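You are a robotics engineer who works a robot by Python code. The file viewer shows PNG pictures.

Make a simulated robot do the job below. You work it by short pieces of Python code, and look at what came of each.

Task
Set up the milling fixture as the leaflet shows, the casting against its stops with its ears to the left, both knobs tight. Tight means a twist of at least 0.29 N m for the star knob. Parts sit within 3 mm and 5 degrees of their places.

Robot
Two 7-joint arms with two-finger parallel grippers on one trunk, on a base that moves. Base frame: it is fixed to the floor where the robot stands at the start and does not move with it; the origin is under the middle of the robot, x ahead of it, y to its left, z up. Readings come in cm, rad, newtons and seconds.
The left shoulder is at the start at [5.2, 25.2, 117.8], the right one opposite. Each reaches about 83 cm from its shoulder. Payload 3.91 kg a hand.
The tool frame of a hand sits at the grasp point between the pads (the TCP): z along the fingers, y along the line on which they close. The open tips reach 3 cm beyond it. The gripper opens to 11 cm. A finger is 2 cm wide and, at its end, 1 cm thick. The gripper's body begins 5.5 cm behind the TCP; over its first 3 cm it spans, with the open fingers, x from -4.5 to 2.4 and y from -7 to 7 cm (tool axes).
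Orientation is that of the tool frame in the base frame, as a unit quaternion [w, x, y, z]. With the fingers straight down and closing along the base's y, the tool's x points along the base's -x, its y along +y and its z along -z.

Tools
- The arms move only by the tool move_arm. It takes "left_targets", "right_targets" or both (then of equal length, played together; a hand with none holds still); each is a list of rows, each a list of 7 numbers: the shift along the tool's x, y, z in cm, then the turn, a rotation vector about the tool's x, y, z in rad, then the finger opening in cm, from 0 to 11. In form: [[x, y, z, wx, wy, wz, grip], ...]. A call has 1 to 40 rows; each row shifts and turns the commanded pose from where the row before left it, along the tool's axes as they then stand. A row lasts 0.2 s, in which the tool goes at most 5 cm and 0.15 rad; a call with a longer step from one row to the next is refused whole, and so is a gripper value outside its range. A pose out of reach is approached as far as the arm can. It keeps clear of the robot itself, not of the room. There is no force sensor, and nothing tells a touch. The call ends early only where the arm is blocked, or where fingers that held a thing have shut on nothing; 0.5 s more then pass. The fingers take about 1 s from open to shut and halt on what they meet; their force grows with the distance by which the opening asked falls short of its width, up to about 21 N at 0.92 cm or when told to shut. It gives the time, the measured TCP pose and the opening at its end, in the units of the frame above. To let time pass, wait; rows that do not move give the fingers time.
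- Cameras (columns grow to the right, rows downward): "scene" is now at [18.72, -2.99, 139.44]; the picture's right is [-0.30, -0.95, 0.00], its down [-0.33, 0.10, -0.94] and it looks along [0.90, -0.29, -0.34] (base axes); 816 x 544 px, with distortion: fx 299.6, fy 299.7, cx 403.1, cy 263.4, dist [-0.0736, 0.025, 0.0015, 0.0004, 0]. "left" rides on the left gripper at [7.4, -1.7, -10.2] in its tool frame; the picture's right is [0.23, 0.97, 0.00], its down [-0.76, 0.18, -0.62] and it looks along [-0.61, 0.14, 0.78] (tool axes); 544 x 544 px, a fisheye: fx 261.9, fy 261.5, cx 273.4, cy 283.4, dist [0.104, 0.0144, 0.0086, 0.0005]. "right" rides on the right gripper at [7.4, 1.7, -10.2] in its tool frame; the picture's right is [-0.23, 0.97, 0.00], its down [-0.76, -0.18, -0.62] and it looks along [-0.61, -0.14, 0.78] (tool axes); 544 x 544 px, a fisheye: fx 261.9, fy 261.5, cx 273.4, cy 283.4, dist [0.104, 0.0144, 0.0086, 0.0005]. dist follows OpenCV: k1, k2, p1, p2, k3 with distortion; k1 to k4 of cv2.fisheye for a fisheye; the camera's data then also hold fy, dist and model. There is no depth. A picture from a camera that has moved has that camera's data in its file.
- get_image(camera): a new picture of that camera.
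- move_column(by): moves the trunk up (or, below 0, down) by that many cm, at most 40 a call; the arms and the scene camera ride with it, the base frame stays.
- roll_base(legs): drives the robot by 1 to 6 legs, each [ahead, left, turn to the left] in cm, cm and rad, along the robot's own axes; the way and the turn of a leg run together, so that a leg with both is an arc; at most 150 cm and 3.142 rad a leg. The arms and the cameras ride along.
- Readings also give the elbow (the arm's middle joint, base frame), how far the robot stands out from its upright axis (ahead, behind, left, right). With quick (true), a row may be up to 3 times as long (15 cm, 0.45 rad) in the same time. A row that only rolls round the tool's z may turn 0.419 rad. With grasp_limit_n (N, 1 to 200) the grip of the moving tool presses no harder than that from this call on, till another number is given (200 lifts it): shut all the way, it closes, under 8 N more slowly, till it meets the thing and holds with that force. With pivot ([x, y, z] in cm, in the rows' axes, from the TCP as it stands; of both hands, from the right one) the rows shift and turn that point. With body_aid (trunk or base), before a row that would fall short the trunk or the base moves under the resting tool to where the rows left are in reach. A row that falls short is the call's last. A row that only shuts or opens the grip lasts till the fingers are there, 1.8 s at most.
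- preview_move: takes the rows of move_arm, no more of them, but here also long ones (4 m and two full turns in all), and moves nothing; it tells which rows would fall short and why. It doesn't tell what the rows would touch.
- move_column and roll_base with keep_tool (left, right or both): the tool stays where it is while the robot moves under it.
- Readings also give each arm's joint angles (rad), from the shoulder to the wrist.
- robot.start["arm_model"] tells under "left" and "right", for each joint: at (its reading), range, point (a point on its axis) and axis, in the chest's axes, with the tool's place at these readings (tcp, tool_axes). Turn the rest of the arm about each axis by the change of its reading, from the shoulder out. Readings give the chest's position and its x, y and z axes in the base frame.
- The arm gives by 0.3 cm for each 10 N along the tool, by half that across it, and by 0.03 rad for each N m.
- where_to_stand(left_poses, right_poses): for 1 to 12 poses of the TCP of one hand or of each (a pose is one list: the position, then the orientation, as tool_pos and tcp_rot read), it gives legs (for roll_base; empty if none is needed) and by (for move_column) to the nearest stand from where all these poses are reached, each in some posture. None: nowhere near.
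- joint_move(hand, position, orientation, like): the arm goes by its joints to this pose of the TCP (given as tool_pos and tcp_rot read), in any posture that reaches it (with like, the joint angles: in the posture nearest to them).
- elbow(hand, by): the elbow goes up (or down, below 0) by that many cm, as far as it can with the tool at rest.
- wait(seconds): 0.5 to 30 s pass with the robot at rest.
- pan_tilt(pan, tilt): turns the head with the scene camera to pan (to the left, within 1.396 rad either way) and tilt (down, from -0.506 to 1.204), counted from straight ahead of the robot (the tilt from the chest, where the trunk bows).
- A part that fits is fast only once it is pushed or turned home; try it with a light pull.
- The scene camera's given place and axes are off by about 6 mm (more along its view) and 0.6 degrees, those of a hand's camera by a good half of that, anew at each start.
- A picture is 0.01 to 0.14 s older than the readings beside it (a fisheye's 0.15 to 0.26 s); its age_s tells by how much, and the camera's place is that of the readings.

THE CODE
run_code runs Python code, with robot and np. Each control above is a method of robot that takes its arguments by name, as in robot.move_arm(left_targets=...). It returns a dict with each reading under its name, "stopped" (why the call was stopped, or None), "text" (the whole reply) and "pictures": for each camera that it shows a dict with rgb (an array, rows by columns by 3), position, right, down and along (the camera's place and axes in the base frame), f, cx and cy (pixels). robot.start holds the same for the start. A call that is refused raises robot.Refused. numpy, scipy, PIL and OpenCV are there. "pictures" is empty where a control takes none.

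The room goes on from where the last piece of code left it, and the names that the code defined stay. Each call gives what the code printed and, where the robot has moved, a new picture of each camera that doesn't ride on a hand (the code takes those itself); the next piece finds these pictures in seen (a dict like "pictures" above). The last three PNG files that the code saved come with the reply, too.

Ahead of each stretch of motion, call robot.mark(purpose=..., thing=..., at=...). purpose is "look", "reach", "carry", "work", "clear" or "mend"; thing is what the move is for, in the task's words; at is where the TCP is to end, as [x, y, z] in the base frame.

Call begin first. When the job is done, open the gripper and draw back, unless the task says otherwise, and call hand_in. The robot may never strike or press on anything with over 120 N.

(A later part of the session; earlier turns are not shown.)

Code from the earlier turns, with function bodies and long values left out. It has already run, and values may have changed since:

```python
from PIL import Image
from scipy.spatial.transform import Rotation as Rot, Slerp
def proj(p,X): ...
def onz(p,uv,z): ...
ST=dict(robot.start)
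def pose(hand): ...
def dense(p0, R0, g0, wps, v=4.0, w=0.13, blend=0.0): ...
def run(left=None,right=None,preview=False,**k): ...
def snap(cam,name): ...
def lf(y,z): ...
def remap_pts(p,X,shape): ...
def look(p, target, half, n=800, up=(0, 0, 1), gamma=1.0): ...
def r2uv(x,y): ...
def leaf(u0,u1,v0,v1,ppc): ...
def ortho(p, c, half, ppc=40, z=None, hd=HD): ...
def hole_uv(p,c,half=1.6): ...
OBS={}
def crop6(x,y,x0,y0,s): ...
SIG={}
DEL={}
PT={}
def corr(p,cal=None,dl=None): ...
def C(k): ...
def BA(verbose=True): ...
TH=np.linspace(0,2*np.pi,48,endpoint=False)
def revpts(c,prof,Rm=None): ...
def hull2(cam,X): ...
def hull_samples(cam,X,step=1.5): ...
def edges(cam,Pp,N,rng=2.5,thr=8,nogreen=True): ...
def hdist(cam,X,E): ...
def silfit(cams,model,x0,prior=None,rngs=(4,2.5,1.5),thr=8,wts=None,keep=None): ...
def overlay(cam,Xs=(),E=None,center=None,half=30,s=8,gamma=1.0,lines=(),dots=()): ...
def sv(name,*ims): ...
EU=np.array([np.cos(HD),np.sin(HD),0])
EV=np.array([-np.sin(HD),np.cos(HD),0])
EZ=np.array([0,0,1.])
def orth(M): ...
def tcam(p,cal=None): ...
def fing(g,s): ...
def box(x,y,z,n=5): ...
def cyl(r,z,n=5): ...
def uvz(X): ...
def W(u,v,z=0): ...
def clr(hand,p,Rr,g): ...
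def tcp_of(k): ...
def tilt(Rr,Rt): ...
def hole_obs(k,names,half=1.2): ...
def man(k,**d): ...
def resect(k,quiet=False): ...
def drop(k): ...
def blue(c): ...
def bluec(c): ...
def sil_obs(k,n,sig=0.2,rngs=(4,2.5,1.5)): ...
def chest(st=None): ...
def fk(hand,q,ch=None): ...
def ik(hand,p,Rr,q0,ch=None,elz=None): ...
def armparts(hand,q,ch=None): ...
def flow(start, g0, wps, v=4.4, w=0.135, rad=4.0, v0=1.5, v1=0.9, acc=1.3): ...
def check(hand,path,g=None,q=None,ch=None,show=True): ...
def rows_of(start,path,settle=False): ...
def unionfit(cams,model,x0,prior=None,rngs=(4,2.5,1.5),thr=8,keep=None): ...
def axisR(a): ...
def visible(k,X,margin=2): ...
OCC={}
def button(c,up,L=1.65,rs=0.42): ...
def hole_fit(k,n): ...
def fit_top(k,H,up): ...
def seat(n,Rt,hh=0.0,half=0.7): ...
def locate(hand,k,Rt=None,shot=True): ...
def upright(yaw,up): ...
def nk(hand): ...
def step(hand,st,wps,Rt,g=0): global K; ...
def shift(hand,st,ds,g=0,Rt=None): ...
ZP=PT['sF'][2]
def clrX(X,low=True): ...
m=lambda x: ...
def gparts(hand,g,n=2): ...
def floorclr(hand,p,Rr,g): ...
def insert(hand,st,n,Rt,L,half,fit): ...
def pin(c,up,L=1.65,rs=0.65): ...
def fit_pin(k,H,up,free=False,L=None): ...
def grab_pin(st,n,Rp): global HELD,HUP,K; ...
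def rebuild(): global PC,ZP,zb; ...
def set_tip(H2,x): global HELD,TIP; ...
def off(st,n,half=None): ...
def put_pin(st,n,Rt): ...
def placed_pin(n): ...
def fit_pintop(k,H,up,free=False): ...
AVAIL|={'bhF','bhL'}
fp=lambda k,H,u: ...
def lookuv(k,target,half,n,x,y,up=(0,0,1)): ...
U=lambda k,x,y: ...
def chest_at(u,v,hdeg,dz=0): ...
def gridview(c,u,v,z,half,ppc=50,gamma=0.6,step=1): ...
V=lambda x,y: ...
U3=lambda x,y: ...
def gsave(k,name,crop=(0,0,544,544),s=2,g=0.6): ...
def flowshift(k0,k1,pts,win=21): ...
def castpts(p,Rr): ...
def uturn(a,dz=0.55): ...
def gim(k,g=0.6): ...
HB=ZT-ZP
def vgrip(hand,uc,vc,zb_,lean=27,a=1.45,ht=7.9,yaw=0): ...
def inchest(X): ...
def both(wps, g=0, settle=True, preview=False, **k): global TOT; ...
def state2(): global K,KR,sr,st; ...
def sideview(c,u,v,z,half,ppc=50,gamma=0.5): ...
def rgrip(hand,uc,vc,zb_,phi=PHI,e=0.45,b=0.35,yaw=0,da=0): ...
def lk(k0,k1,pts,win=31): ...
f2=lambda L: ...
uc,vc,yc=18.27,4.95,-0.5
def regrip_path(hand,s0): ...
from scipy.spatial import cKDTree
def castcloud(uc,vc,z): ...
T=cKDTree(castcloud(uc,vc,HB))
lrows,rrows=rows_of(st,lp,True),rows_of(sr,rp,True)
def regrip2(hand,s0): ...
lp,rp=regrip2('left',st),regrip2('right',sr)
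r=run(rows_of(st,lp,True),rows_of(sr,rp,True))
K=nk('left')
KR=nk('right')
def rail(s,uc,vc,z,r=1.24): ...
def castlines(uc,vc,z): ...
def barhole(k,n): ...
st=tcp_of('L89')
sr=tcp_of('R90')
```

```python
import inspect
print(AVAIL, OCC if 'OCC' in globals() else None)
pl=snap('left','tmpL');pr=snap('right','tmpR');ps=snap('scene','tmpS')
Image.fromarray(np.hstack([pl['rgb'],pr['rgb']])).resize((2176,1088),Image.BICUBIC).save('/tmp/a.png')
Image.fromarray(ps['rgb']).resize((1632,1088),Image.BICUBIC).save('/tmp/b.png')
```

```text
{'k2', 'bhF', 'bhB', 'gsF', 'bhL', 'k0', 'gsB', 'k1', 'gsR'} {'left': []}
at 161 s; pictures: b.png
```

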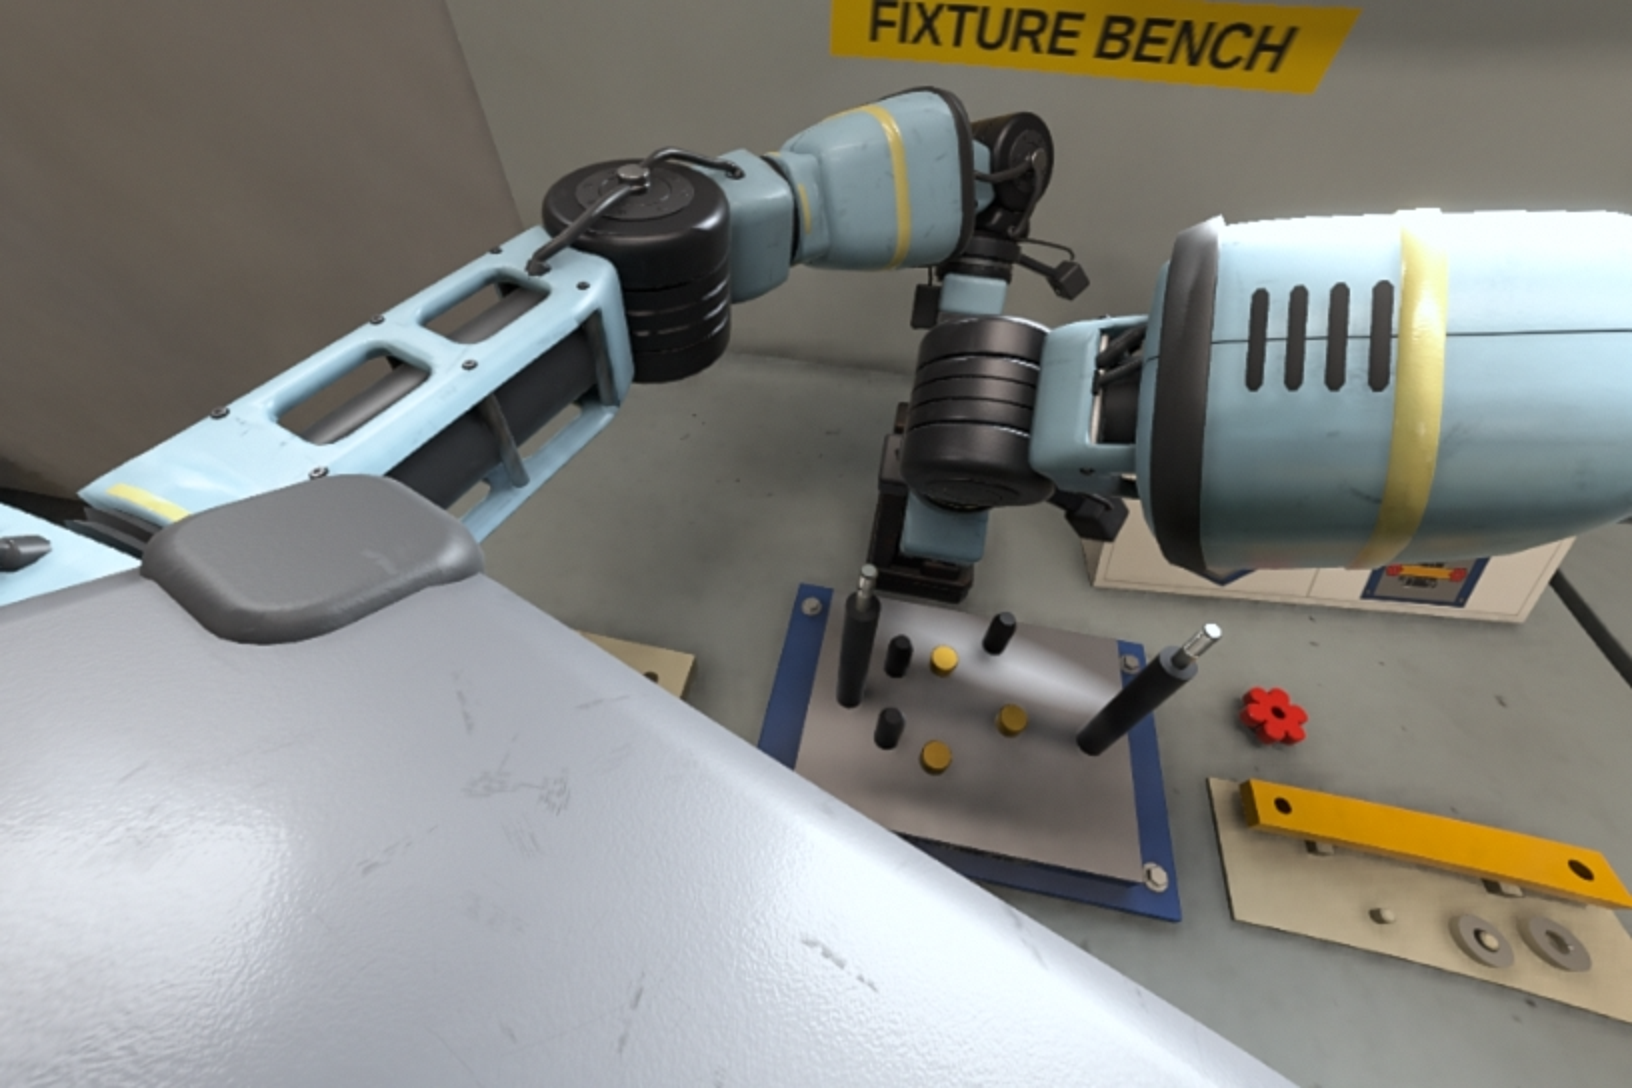

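View /tmp/a.png

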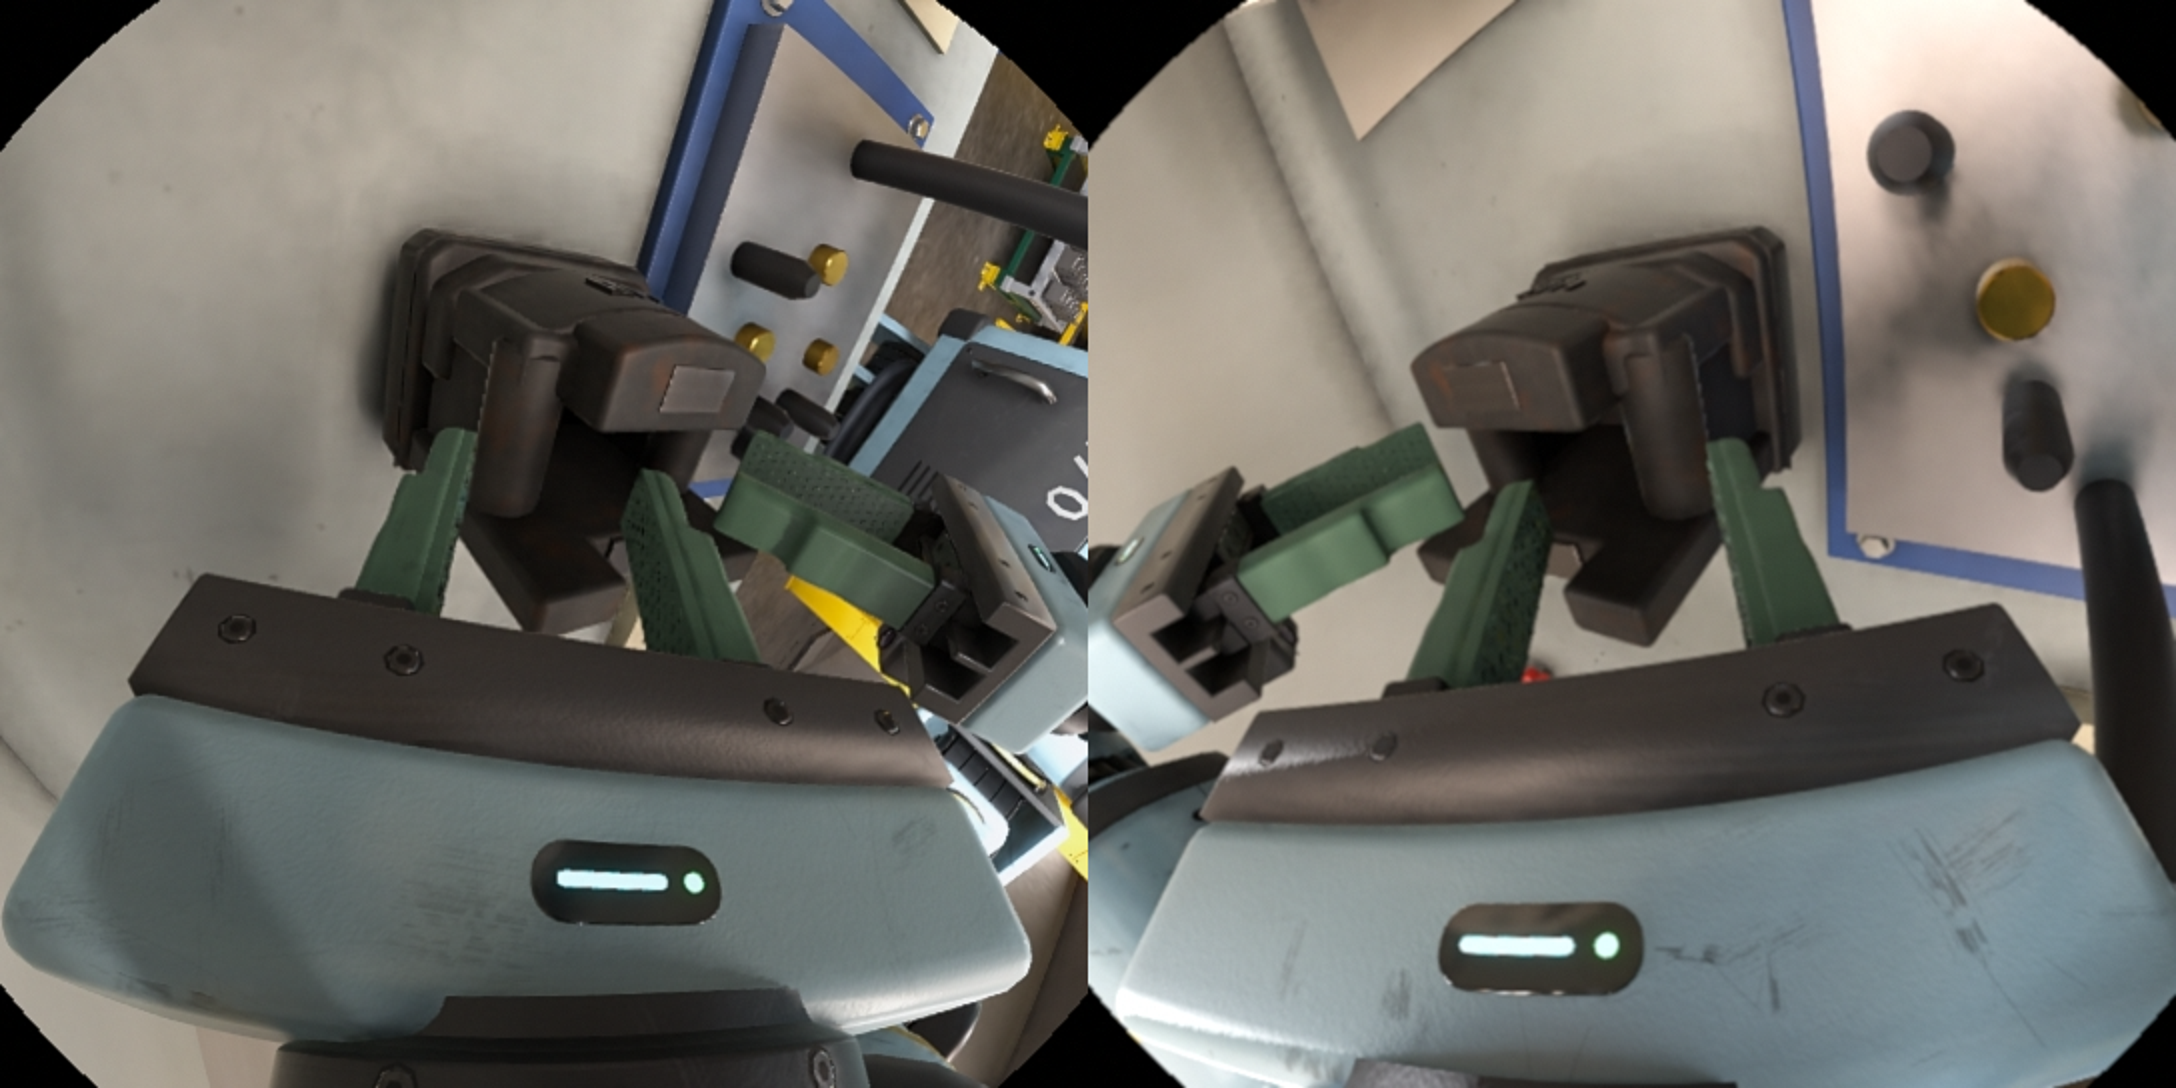

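```python
st=tcp_of('L89');sr=tcp_of('R90')
uc,vc=18.27,4.95
for hand,s in (('left',st),('right',sr)):
    t=rgrip(hand,uc,vc,HB,phi=31,e=0.45,b=0.35,yaw=-0.5)
    print(hand,uvz(s[0]),uvz(t[0]),tilt(s[1],t[1]),'in tool',s[1].inv().apply(t[0]-s[0]))
    print('  read',uvz(pose(hand)[0]),tilt(pose(hand)[1],s[1]))
ims=[]
for k,s_ in (('L89',1),('R90',-1)):
    c=C(k)
    ims.append(overlay(c,[rail(s_,uc,vc,HB)],lines=castlines(uc,vc,HB),center=(275,215),half=110,s=4,gamma=0.6))
Image.fromarray(np.hstack(ims)).save('a.png')
```

```text
left [24.108  5.149 11.343] [23.516  5.254  8.056] [-7.179  0.074 -1.663] in tool [-0.122 -1.182  3.124]
  read [23.999  5.152 11.32 ] [ 0.925 -0.298 -0.642]
right [12.284  5.493 11.552] [13.03   5.346  8.056] [-2.43  -0.609  6.905] in tool [0.138 1.164 3.38 ]
  read [12.386  5.607 11.45 ] [ 1.505 -0.095  0.559]
at 161 s; pictures: a.png
```

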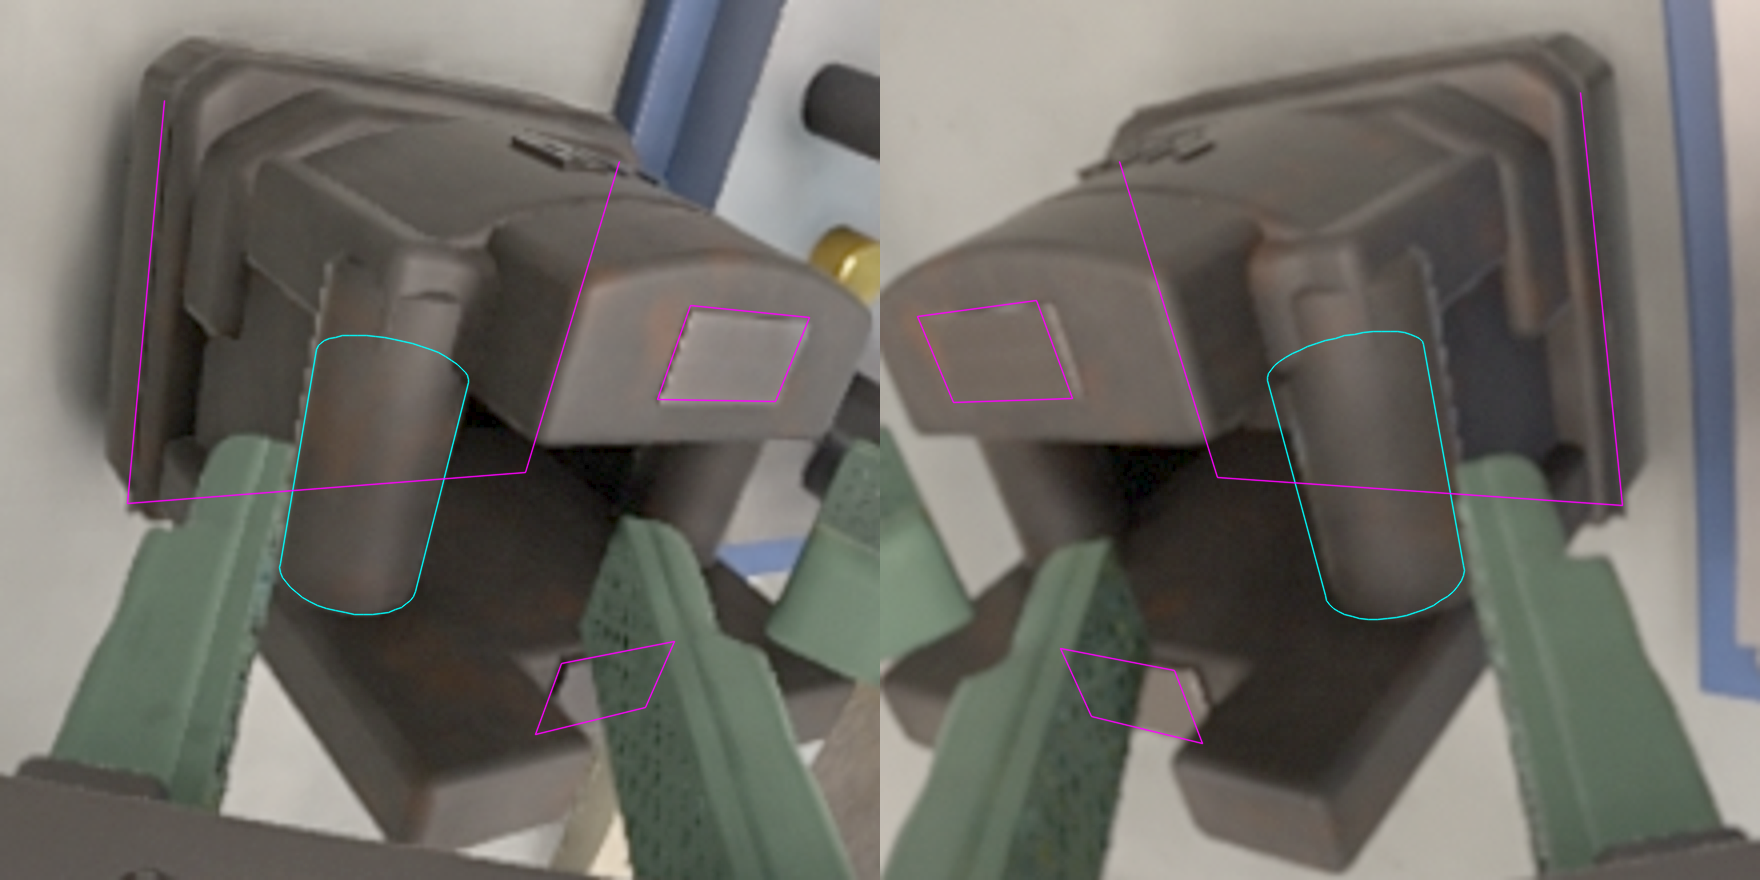

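```python
uc,vc=18.27,5.0
TL=rgrip('left',uc,vc,HB,phi=31,e=0.45,b=0.35,yaw=-0.5);TR=rgrip('right',uc,vc,HB,phi=31,e=0.45,b=0.35,yaw=-0.5)
TL=(TL[0]+st[1].apply([0,-0.04,0]),st[1]);TR=(TR[0]+sr[1].apply([0,0.18,0]),sr[1])
pl=flow(st,4.6,[(TL[0]+EU*0.3+EZ*1.0,TL[1],4.6),(TL[0],TL[1],4.6)],v=1.2,v0=0.8,v1=0.5,acc=0.4,rad=0.6)
pr=flow(sr,4.6,[(TR[0]-EU*0.3+EZ*1.0,TR[1],4.6),(TR[0],TR[1],4.6)],v=1.2,v0=0.8,v1=0.5,acc=0.4,rad=0.6)
print(len(pl),len(pr));check('left',pl);check('right',pr)
robot.mark(purpose='reach',thing='casting',at=[float(x) for x in TL[0]])
run(rows_of(st,pl,True),rows_of(sr,pr,True))
K=nk('left');snap('left',K);KR=nk('right');snap('right',KR)
print(K,KR,DEL.get('L89'),DEL.get('R90'),DEL.get(K))
```

```text
4 5
n 4 hand [13.9 13.4 13.  12.8] 
 arm [13.4 13.3 13.3 13.4] 
 ikerr 0.00 q [ 1.928  0.202 -1.673  0.66  -1.111  1.852 -0.747] elbow [ 67.194  -9.174 116.324]
n 5 hand [2.  2.1 1.9 1.8 1.9] 
 arm [5.8 5.  4.2 3.7 3.4] 
 ikerr 0.00 q [ 2.292 -0.09  -2.022  1.673  1.266 -1.005  0.018] elbow [ 44.517 -52.032 127.172]
t=162.9 stopped=None
 left pos [78.71, -30.4, 97.17] q [-0.178, -0.638, 0.722, 0.198] gap 4.65 j [1.925, 0.204, -1.672, 0.67, -1.114, 1.847, -0.74]
 right pos [68.06, -29.03, 97.23] q [0.178, -0.642, 0.719, -0.199] gap 4.74 j [2.299, -0.093, -2.03, 1.679, 1.267, -0.997, 0.028]
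 !! left joints allow a turn about the tool's z of: [2.269, -3.84]
 !! right joints allow a turn about the tool's z of: [3.84, -1.745]
L91 R92 [ 0.051  0.024  0.006 -0.001 -0.    -0.   ] [-0.005 -0.07  -0.052 -0.001  0.    -0.001] None
at 163 s; pictures: scene
```

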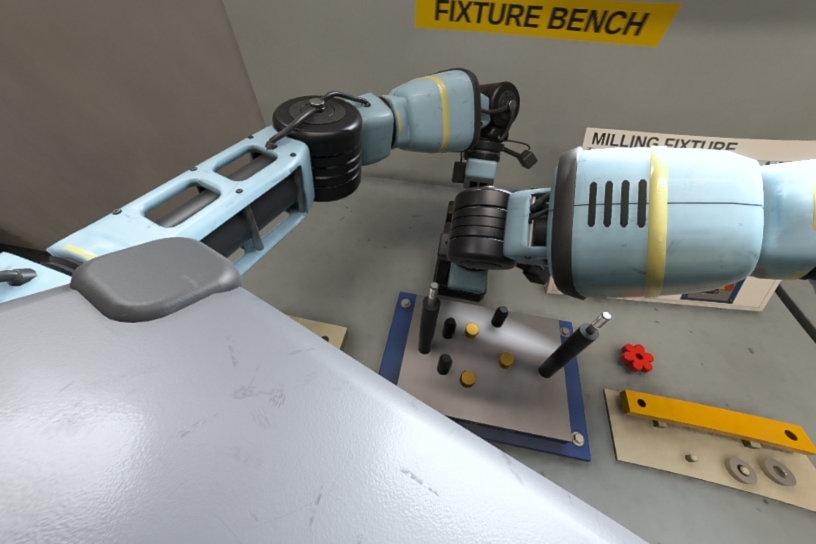

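```python
DEL[K]=DEL['L89'];DEL[KR]=DEL['R90']
st=tcp_of(K);sr=tcp_of(KR)
print(uvz(st[0]),uvz(TL[0]),tilt(st[1],TL[1]));print(uvz(sr[0]),uvz(TR[0]),tilt(sr[1],TR[1]))
ims=[]
for k,s_ in ((K,1),(KR,-1)):
    c=C(k)
    ims.append(overlay(c,[rail(s_,uc,vc,HB)],lines=castlines(uc,vc,HB),center=(275,215),half=110,s=4,gamma=0.6))
Image.fromarray(np.hstack(ims)).save('a.png')
```

```text
[23.702  5.324  7.802] [23.551  5.304  8.035] [ 0.657 -1.208 -0.756]
[12.954  5.387  7.808] [12.876  5.396  7.963] [-0.68   0.002 -0.606]
at 163 s; pictures: a.png
```

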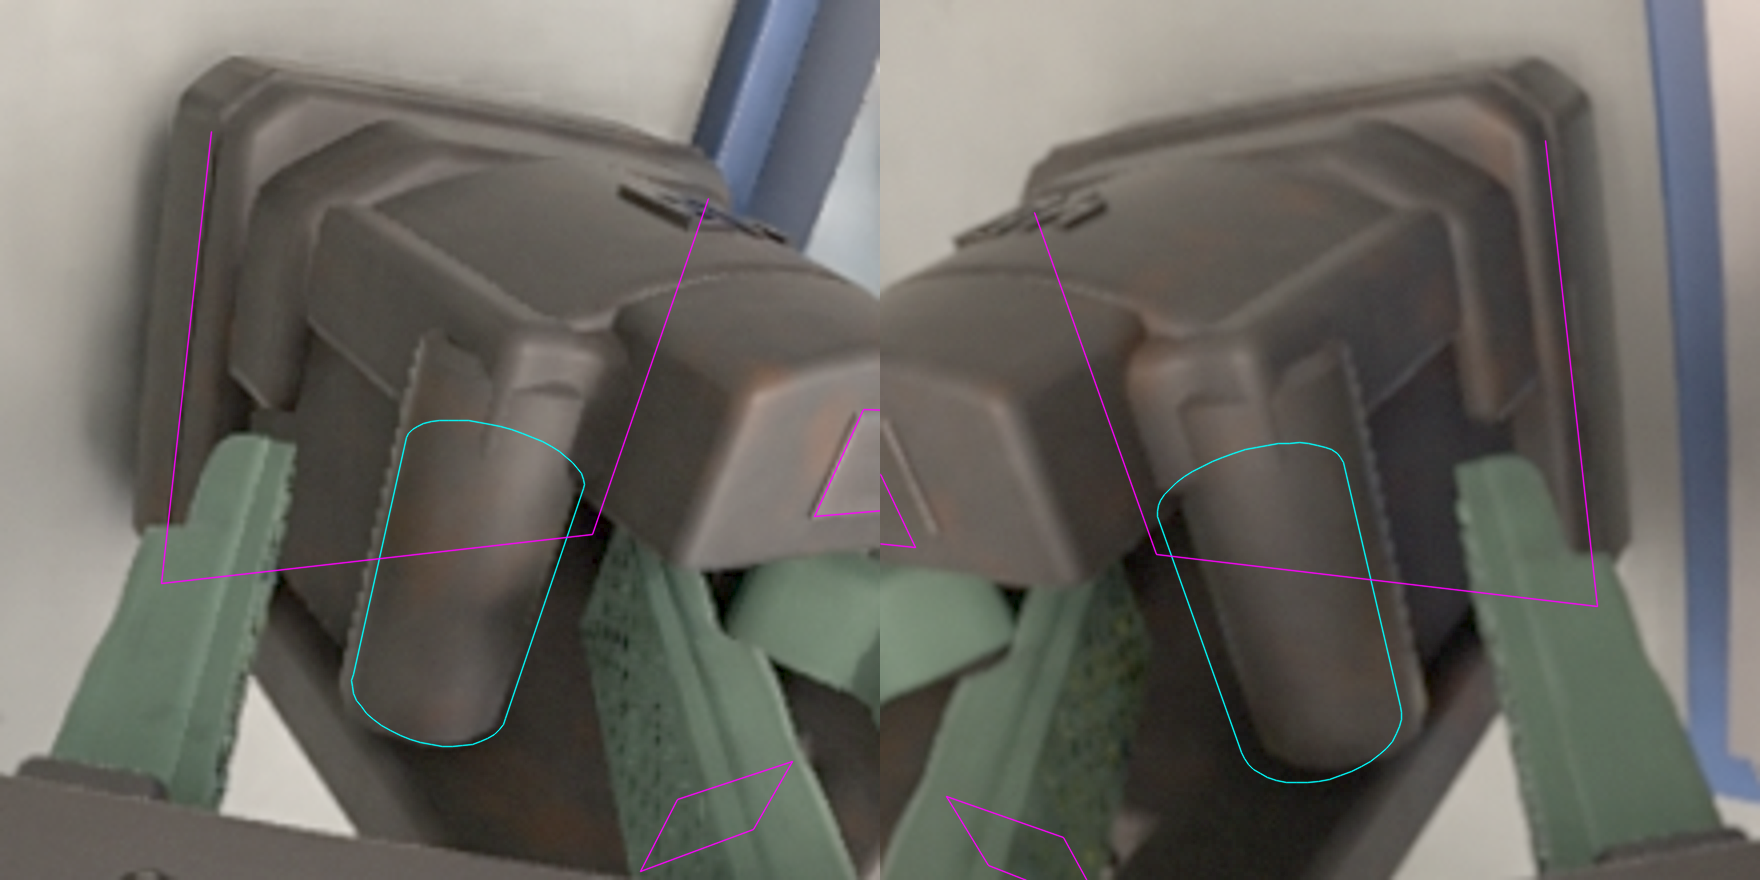

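```python
K0,KR0=K,KR
dl=st[1].inv().apply(-EU*0.12+EZ*0.1);dr=sr[1].inv().apply(EZ*0.05-EU*0.05)
run([list(map(float,dl))+[0,0,0,3.6],[0,0,0,0,0,0,0]],[list(map(float,dr))+[0,0,0,3.6],[0,0,0,0,0,0,0]],grasp_limit_n=200)
K=nk('left');snap('left',K);KR=nk('right');snap('right',KR);DEL[K]=DEL['L89'];DEL[KR]=DEL['R90']
st=tcp_of(K);sr=tcp_of(KR)
print(uvz(st[0]),tilt(st[1],TL[1]));print(uvz(sr[0]),tilt(sr[1],TR[1]))
def two(uc,vc,z,name='a.png',ov=True):
    ims=[overlay(C(k),[rail(s_,uc,vc,z)] if ov else [],lines=castlines(uc,vc,z) if ov else [],center=(275,215),half=110,s=4,gamma=0.6) for k,s_ in ((K,1),(KR,-1))]
    Image.fromarray(np.hstack(ims)).save(name)
two(uc,vc,HB)
```

```text
t=163.8 stopped=None
 left pos [78.52, -30.52, 97.22] q [-0.178, -0.639, 0.722, 0.198] gap 2.42 j [1.927, 0.216, -1.67, 0.696, -1.112, 1.841, -0.726]
 right pos [67.91, -29.01, 97.28] q [0.178, -0.641, 0.719, -0.199] gap 2.47 j [2.3, -0.093, -2.026, 1.682, 1.267, -1.0, 0.031]
 !! left joints allow a turn about the tool's z of: [2.269, -3.84]
 !! right joints allow a turn about the tool's z of: [3.84, -1.745]
[23.494  5.226  7.899] [ 1.035 -2.091  2.247]
[12.75   5.553  7.87 ] [ 1.805  0.569 -2.164]
at 164 s; pictures: scene, a.png
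```

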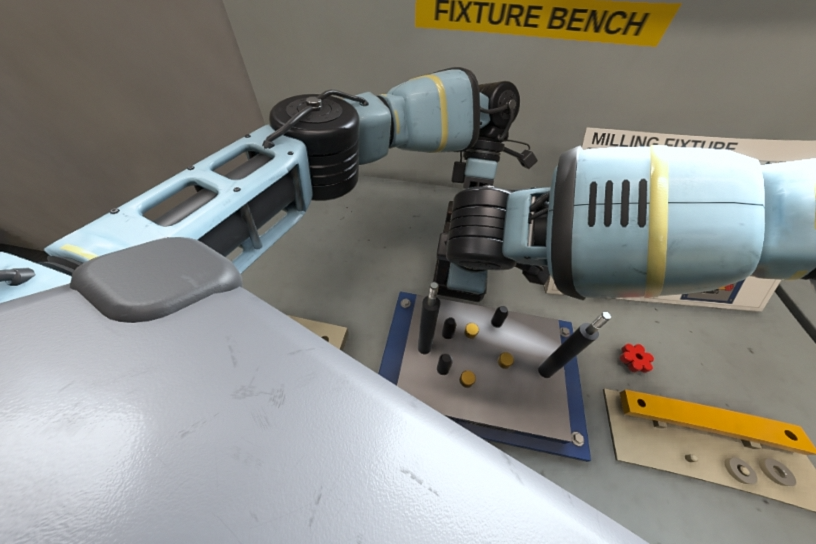

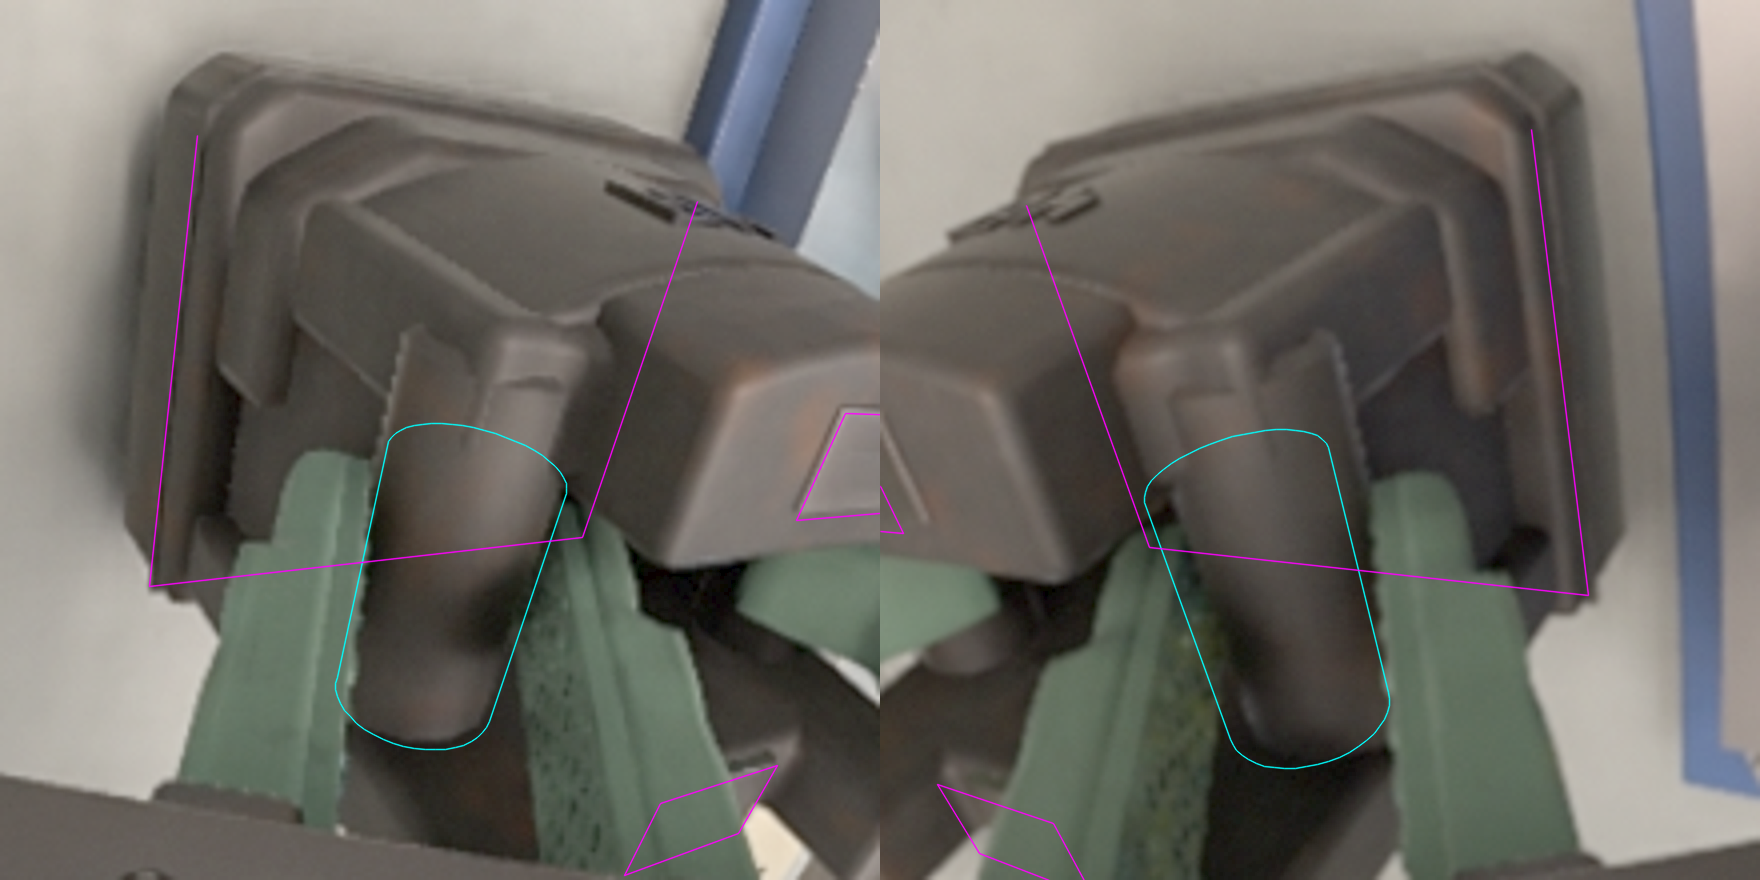

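```python
SL2,SR2,KL2,KR2=st,sr,K,KR;ST2=dict(ST);TOT=np.zeros(3)
LP2=[crop6(x,y,165,105,4) for x,y in ((665,560),(410,335),(265,395),(625,190),(520,380))]
RP2=[crop6(x-880,y,165,105,4) for x,y in ((1060,575),(1325,340),(1480,405),(1080,205),(1200,390))]
def state2():
    global K,KR,st,sr
    K=nk('left');snap('left',K);KR=nk('right');snap('right',KR);DEL[K]=DEL['L89'];DEL[KR]=DEL['R90'];st=tcp_of(K);sr=tcp_of(KR)
    print(K,KR,'cmd',TOT,'\n left',uvz(st[0])-uvz(SL2[0]),uvz(ST['left_tool_pos'])-uvz(ST2['left_tool_pos']),tilt(st[1],SL2[1]),'\n right',uvz(sr[0])-uvz(SR2[0]),uvz(ST['right_tool_pos'])-uvz(ST2['right_tool_pos']),tilt(sr[1],SR2[1]))
    a,b=flowshift(KL2,K,LP2),flowshift(KR2,KR,RP2);print(np.round(np.c_[a,b],2));return a,b
seq=[(0.2,-0.05),(0.4,-0.08),(0.55,0.0),(0.55,0.3),(0.55,0.7),(0.55,1.2),(0.55,1.7),(0.55,2.0)]
ll=rows_of((np.zeros(3),SL2[1]),[(-EU*a+EZ*z,SL2[1],0) for a,z in seq],True);rr=rows_of((np.zeros(3),SR2[1]),[(EU*a+EZ*z,SR2[1],0) for a,z in seq],True)
robot.mark(purpose='carry',thing='casting',at=[float(x) for x in rgrip('left',0.3,0.3,1.42,phi=31)[0]])
run(ll,rr);TOT=np.array([0,0,2.0])
state2();two(uc,vc,HB+1.6)
```

```text
t=165.9 stopped=None
 left pos [78.56, -30.26, 98.22] q [-0.17, -0.646, 0.719, 0.193] gap 2.45 j [1.965, 0.251, -1.707, 0.778, -1.077, 1.813, -0.674]
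 right pos [68.16, -29.07, 97.91] q [0.163, -0.647, 0.721, -0.185] gap 2.35 j [2.302, -0.086, -2.004, 1.665, 1.335, -1.014, -0.037]
 !! left joints allow a turn about the tool's z of: [2.269, -3.84]
 !! right joints allow a turn about the tool's z of: [3.84, -2.443]
L95 R96 cmd [0. 0. 2.] 
 left [0.021 0.288 1.037] [0.011 0.263 1.   ] [ 10.048 -23.408  11.486] 
 right [ 0.137 -0.195  0.641] [ 0.255 -0.032  0.63 ] [-0.423 42.924  6.074]
[[-0.06 -1.44  0.99  1.56  0.56  0.95]
 [-0.19 -0.44  0.92  0.19 -0.69  0.94]
 [-2.44 -0.44  0.98 -4.56 -2.19  0.82]
 [-2.44 -1.56  0.99 -4.81  3.06  0.89]
 [ 0.31 -0.44  0.99  1.94 -0.56  0.95]]
at 166 s; pictures: scene, a.png
```

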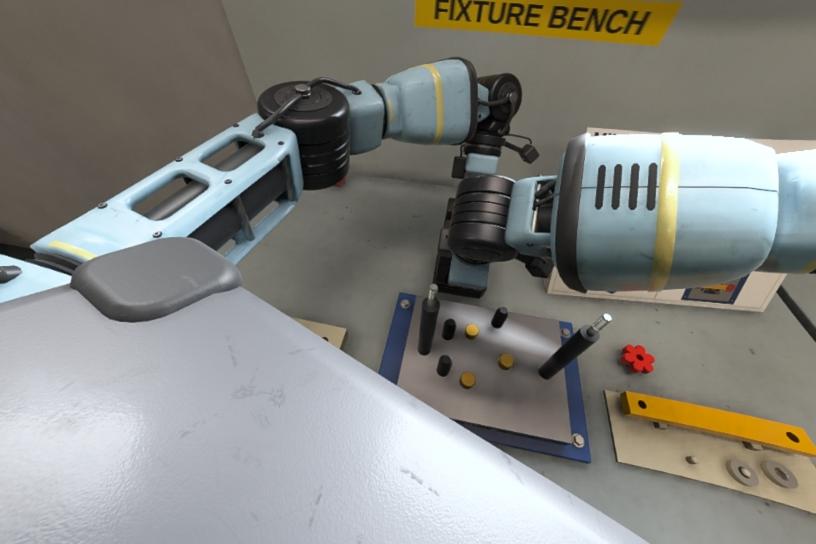

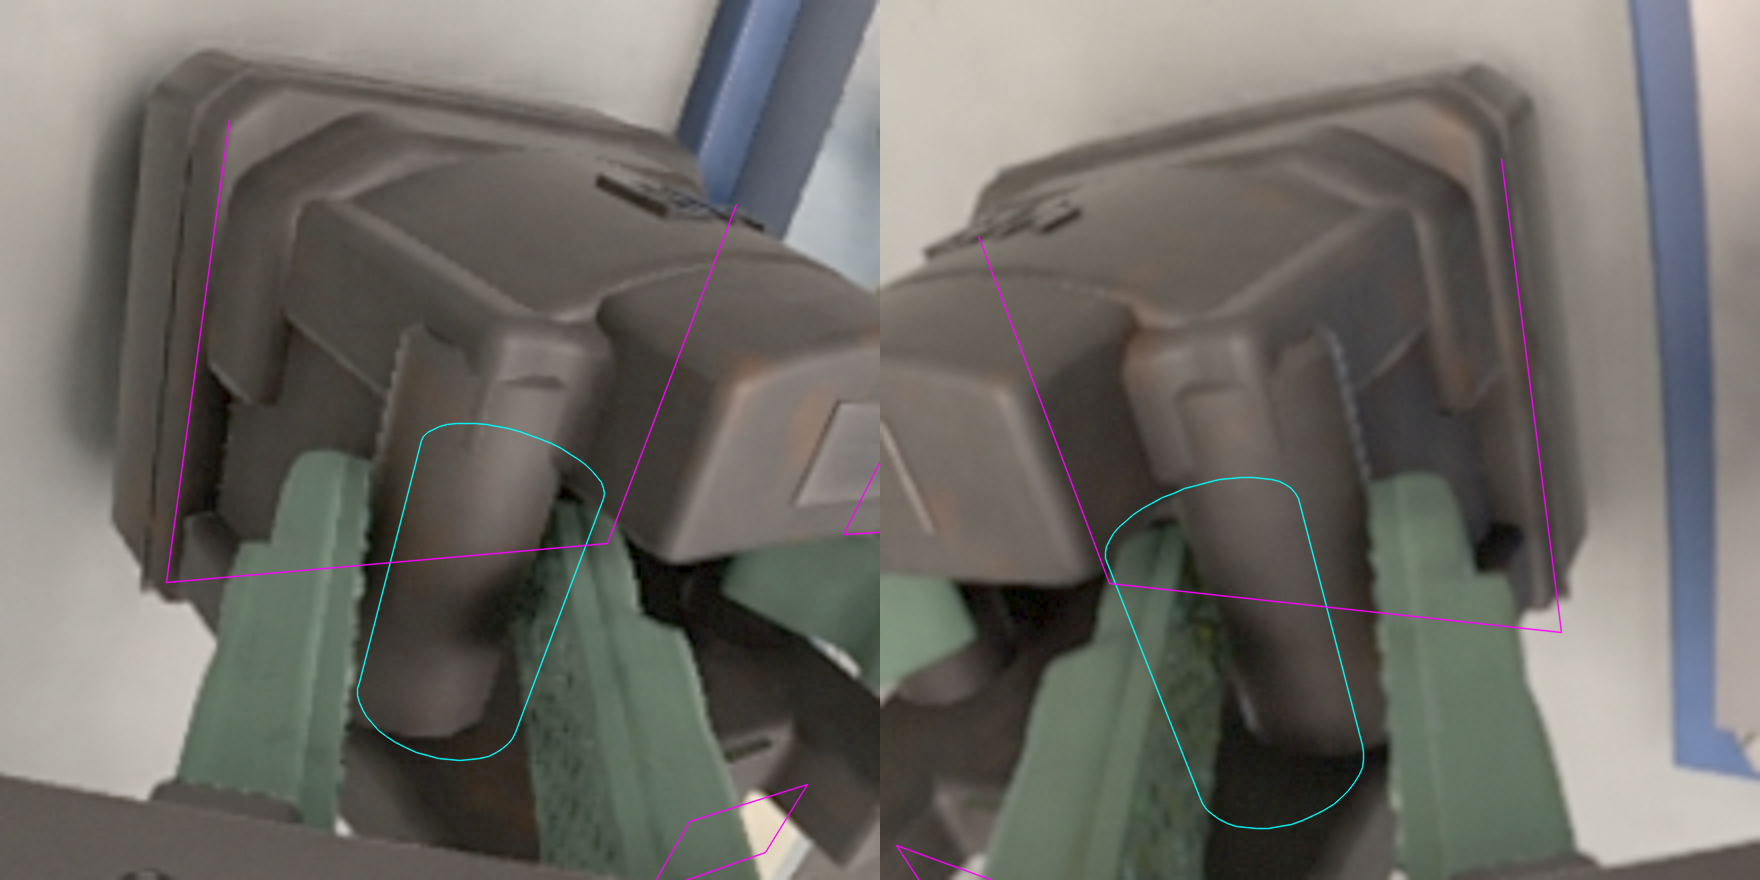

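```python
print({k:v for k,v in ST.items() if 'chest' in k or 'trunk' in k or 'column' in k});print({k:v for k,v in ST2.items() if 'chest' in k or 'trunk' in k or 'column' in k})
def jac(hand,q):
    p0,R0=fk(hand,q)[:2];J=np.zeros((6,7))
    for i in range(7):
        d=np.zeros(7);d[i]=1e-5;p,Rr=fk(hand,q+d)[:2];J[:3,i]=(p-p0)/1e-5/100;J[3:,i]=(Rr*R0.inv()).as_rotvec()/1e-5
    return J
for hand,s_ in (('left',-1),('right',1)):
    q0=np.array(ST2[hand+'_joint angles']);q1=np.array(ST[hand+'_joint angles']);p0,R0=fk(hand,q0)[:2]
    qc,e=ik(hand,p0+EU*s_*0.55+EZ*2.0,R0,q0,None)
    J=jac(hand,q1);r=R0.apply([0,0,0.025])
    T=lambda F:J.T@np.r_[F,np.cross(r,F)]
    print(hand,'dq',(q1-qc)*1000,'\n tau w',T(-EZ),'\n tau S',T(-s_*EU))
```

```text
{'trunk travel left (down, up)': [-43.8, 7.6], 'chest position': [23.55, -19.85, 118.65], 'chest axes': [[0.8303, -0.4045, -0.3834], [0.4376, 0.8991, -0.0008], [0.3451, -0.1672, 0.9236]]}
{'trunk travel left (down, up)': [-43.8, 7.6], 'chest position': [23.27, -19.97, 118.59], 'chest axes': [[0.8311, -0.4045, -0.3817], [0.4377, 0.8991, 0.0001], [0.3431, -0.1671, 0.9243]]}
left dq [  7.158   5.642 -48.981  12.475  17.327 -40.498   1.782] 
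 tau w [-0.509  0.    -0.232  0.018 -0.081 -0.067  0.   ] 
 tau S [ 0.204  0.272 -0.02  -0.24  -0.141 -0.117  0.   ]
right dq [-24.715  -2.421  -7.219  -0.498  18.869  -0.316 -18.587] 
 tau w [-0.434 -0.123 -0.31   0.155  0.088 -0.003  0.   ] 
 tau S [-0.208 -0.216  0.015  0.377  0.16  -0.006  0.   ]
at 166 s; pictures: none, as the robot has not moved
```

```python
def duo(seqL,seqR,g=0,settle=True,preview=False):
    Wd=lambda d:EU*d[0]+EV*d[1]+EZ*d[2]
    ll=rows_of((np.zeros(3),SL2[1]),[(Wd(d),SL2[1],g) for d in seqL],settle);rr=rows_of((np.zeros(3),SR2[1]),[(Wd(d),SR2[1],g) for d in seqR],settle)
    r=run(ll,rr,preview=preview)
    if not preview: OFF['left']=OFF['left']+np.array(seqL[-1]);OFF['right']=OFF['right']+np.array(seqR[-1]);print('cmd',OFF)
    return r
OFF={'left':np.array([-0.55,0,2.0]),'right':np.array([0.55,0,2.0])}
ss=[0.3,0.7,1.0]
duo([np.array([-0.15,-0.1,0.3])*s for s in ss],[np.array([0.15,0.0,0.7])*s for s in ss])
state2();two(uc,vc,HB+1.3)
```

```text
t=167.0 stopped=None
 left pos [78.48, -30.35, 98.65] q [-0.169, -0.646, 0.719, 0.194] gap 2.44 j [1.967, 0.246, -1.707, 0.768, -1.077, 1.82, -0.675]
 right pos [68.14, -29.24, 98.43] q [0.162, -0.647, 0.722, -0.184] gap 2.43 j [2.309, -0.082, -1.991, 1.662, 1.356, -1.025, -0.054]
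 !! left joints allow a turn about the tool's z of: [2.269, -3.84]
 !! right joints allow a turn about the tool's z of: [3.84, -2.967]
cmd {'left': array([-0.7, -0.1,  2.3]), 'right': array([0.7, 0. , 2.7])}
L97 R98 cmd [0. 0. 2.] 
 left [0.107 0.071 1.145] [-0.059  0.164  1.43 ] [  8.935 -22.335   9.086] 
 right [ 0.212 -0.131  1.42 ] [ 0.254 -0.203  1.15 ] [ 2.262 48.293  3.82 ]
[[-0.31 -0.81  1.    1.44 -0.19  0.97]
 [-0.06 -0.69  0.95  0.19 -0.94  0.91]
 [ 0.31 -0.69  0.99 -3.56 -0.69  0.94]
 [ 0.31 -0.69  0.98 -3.44  2.31  0.93]
 [-0.19 -0.44  0.99  1.56 -0.56  0.96]]
at 167 s; pictures: scene, a.png
```

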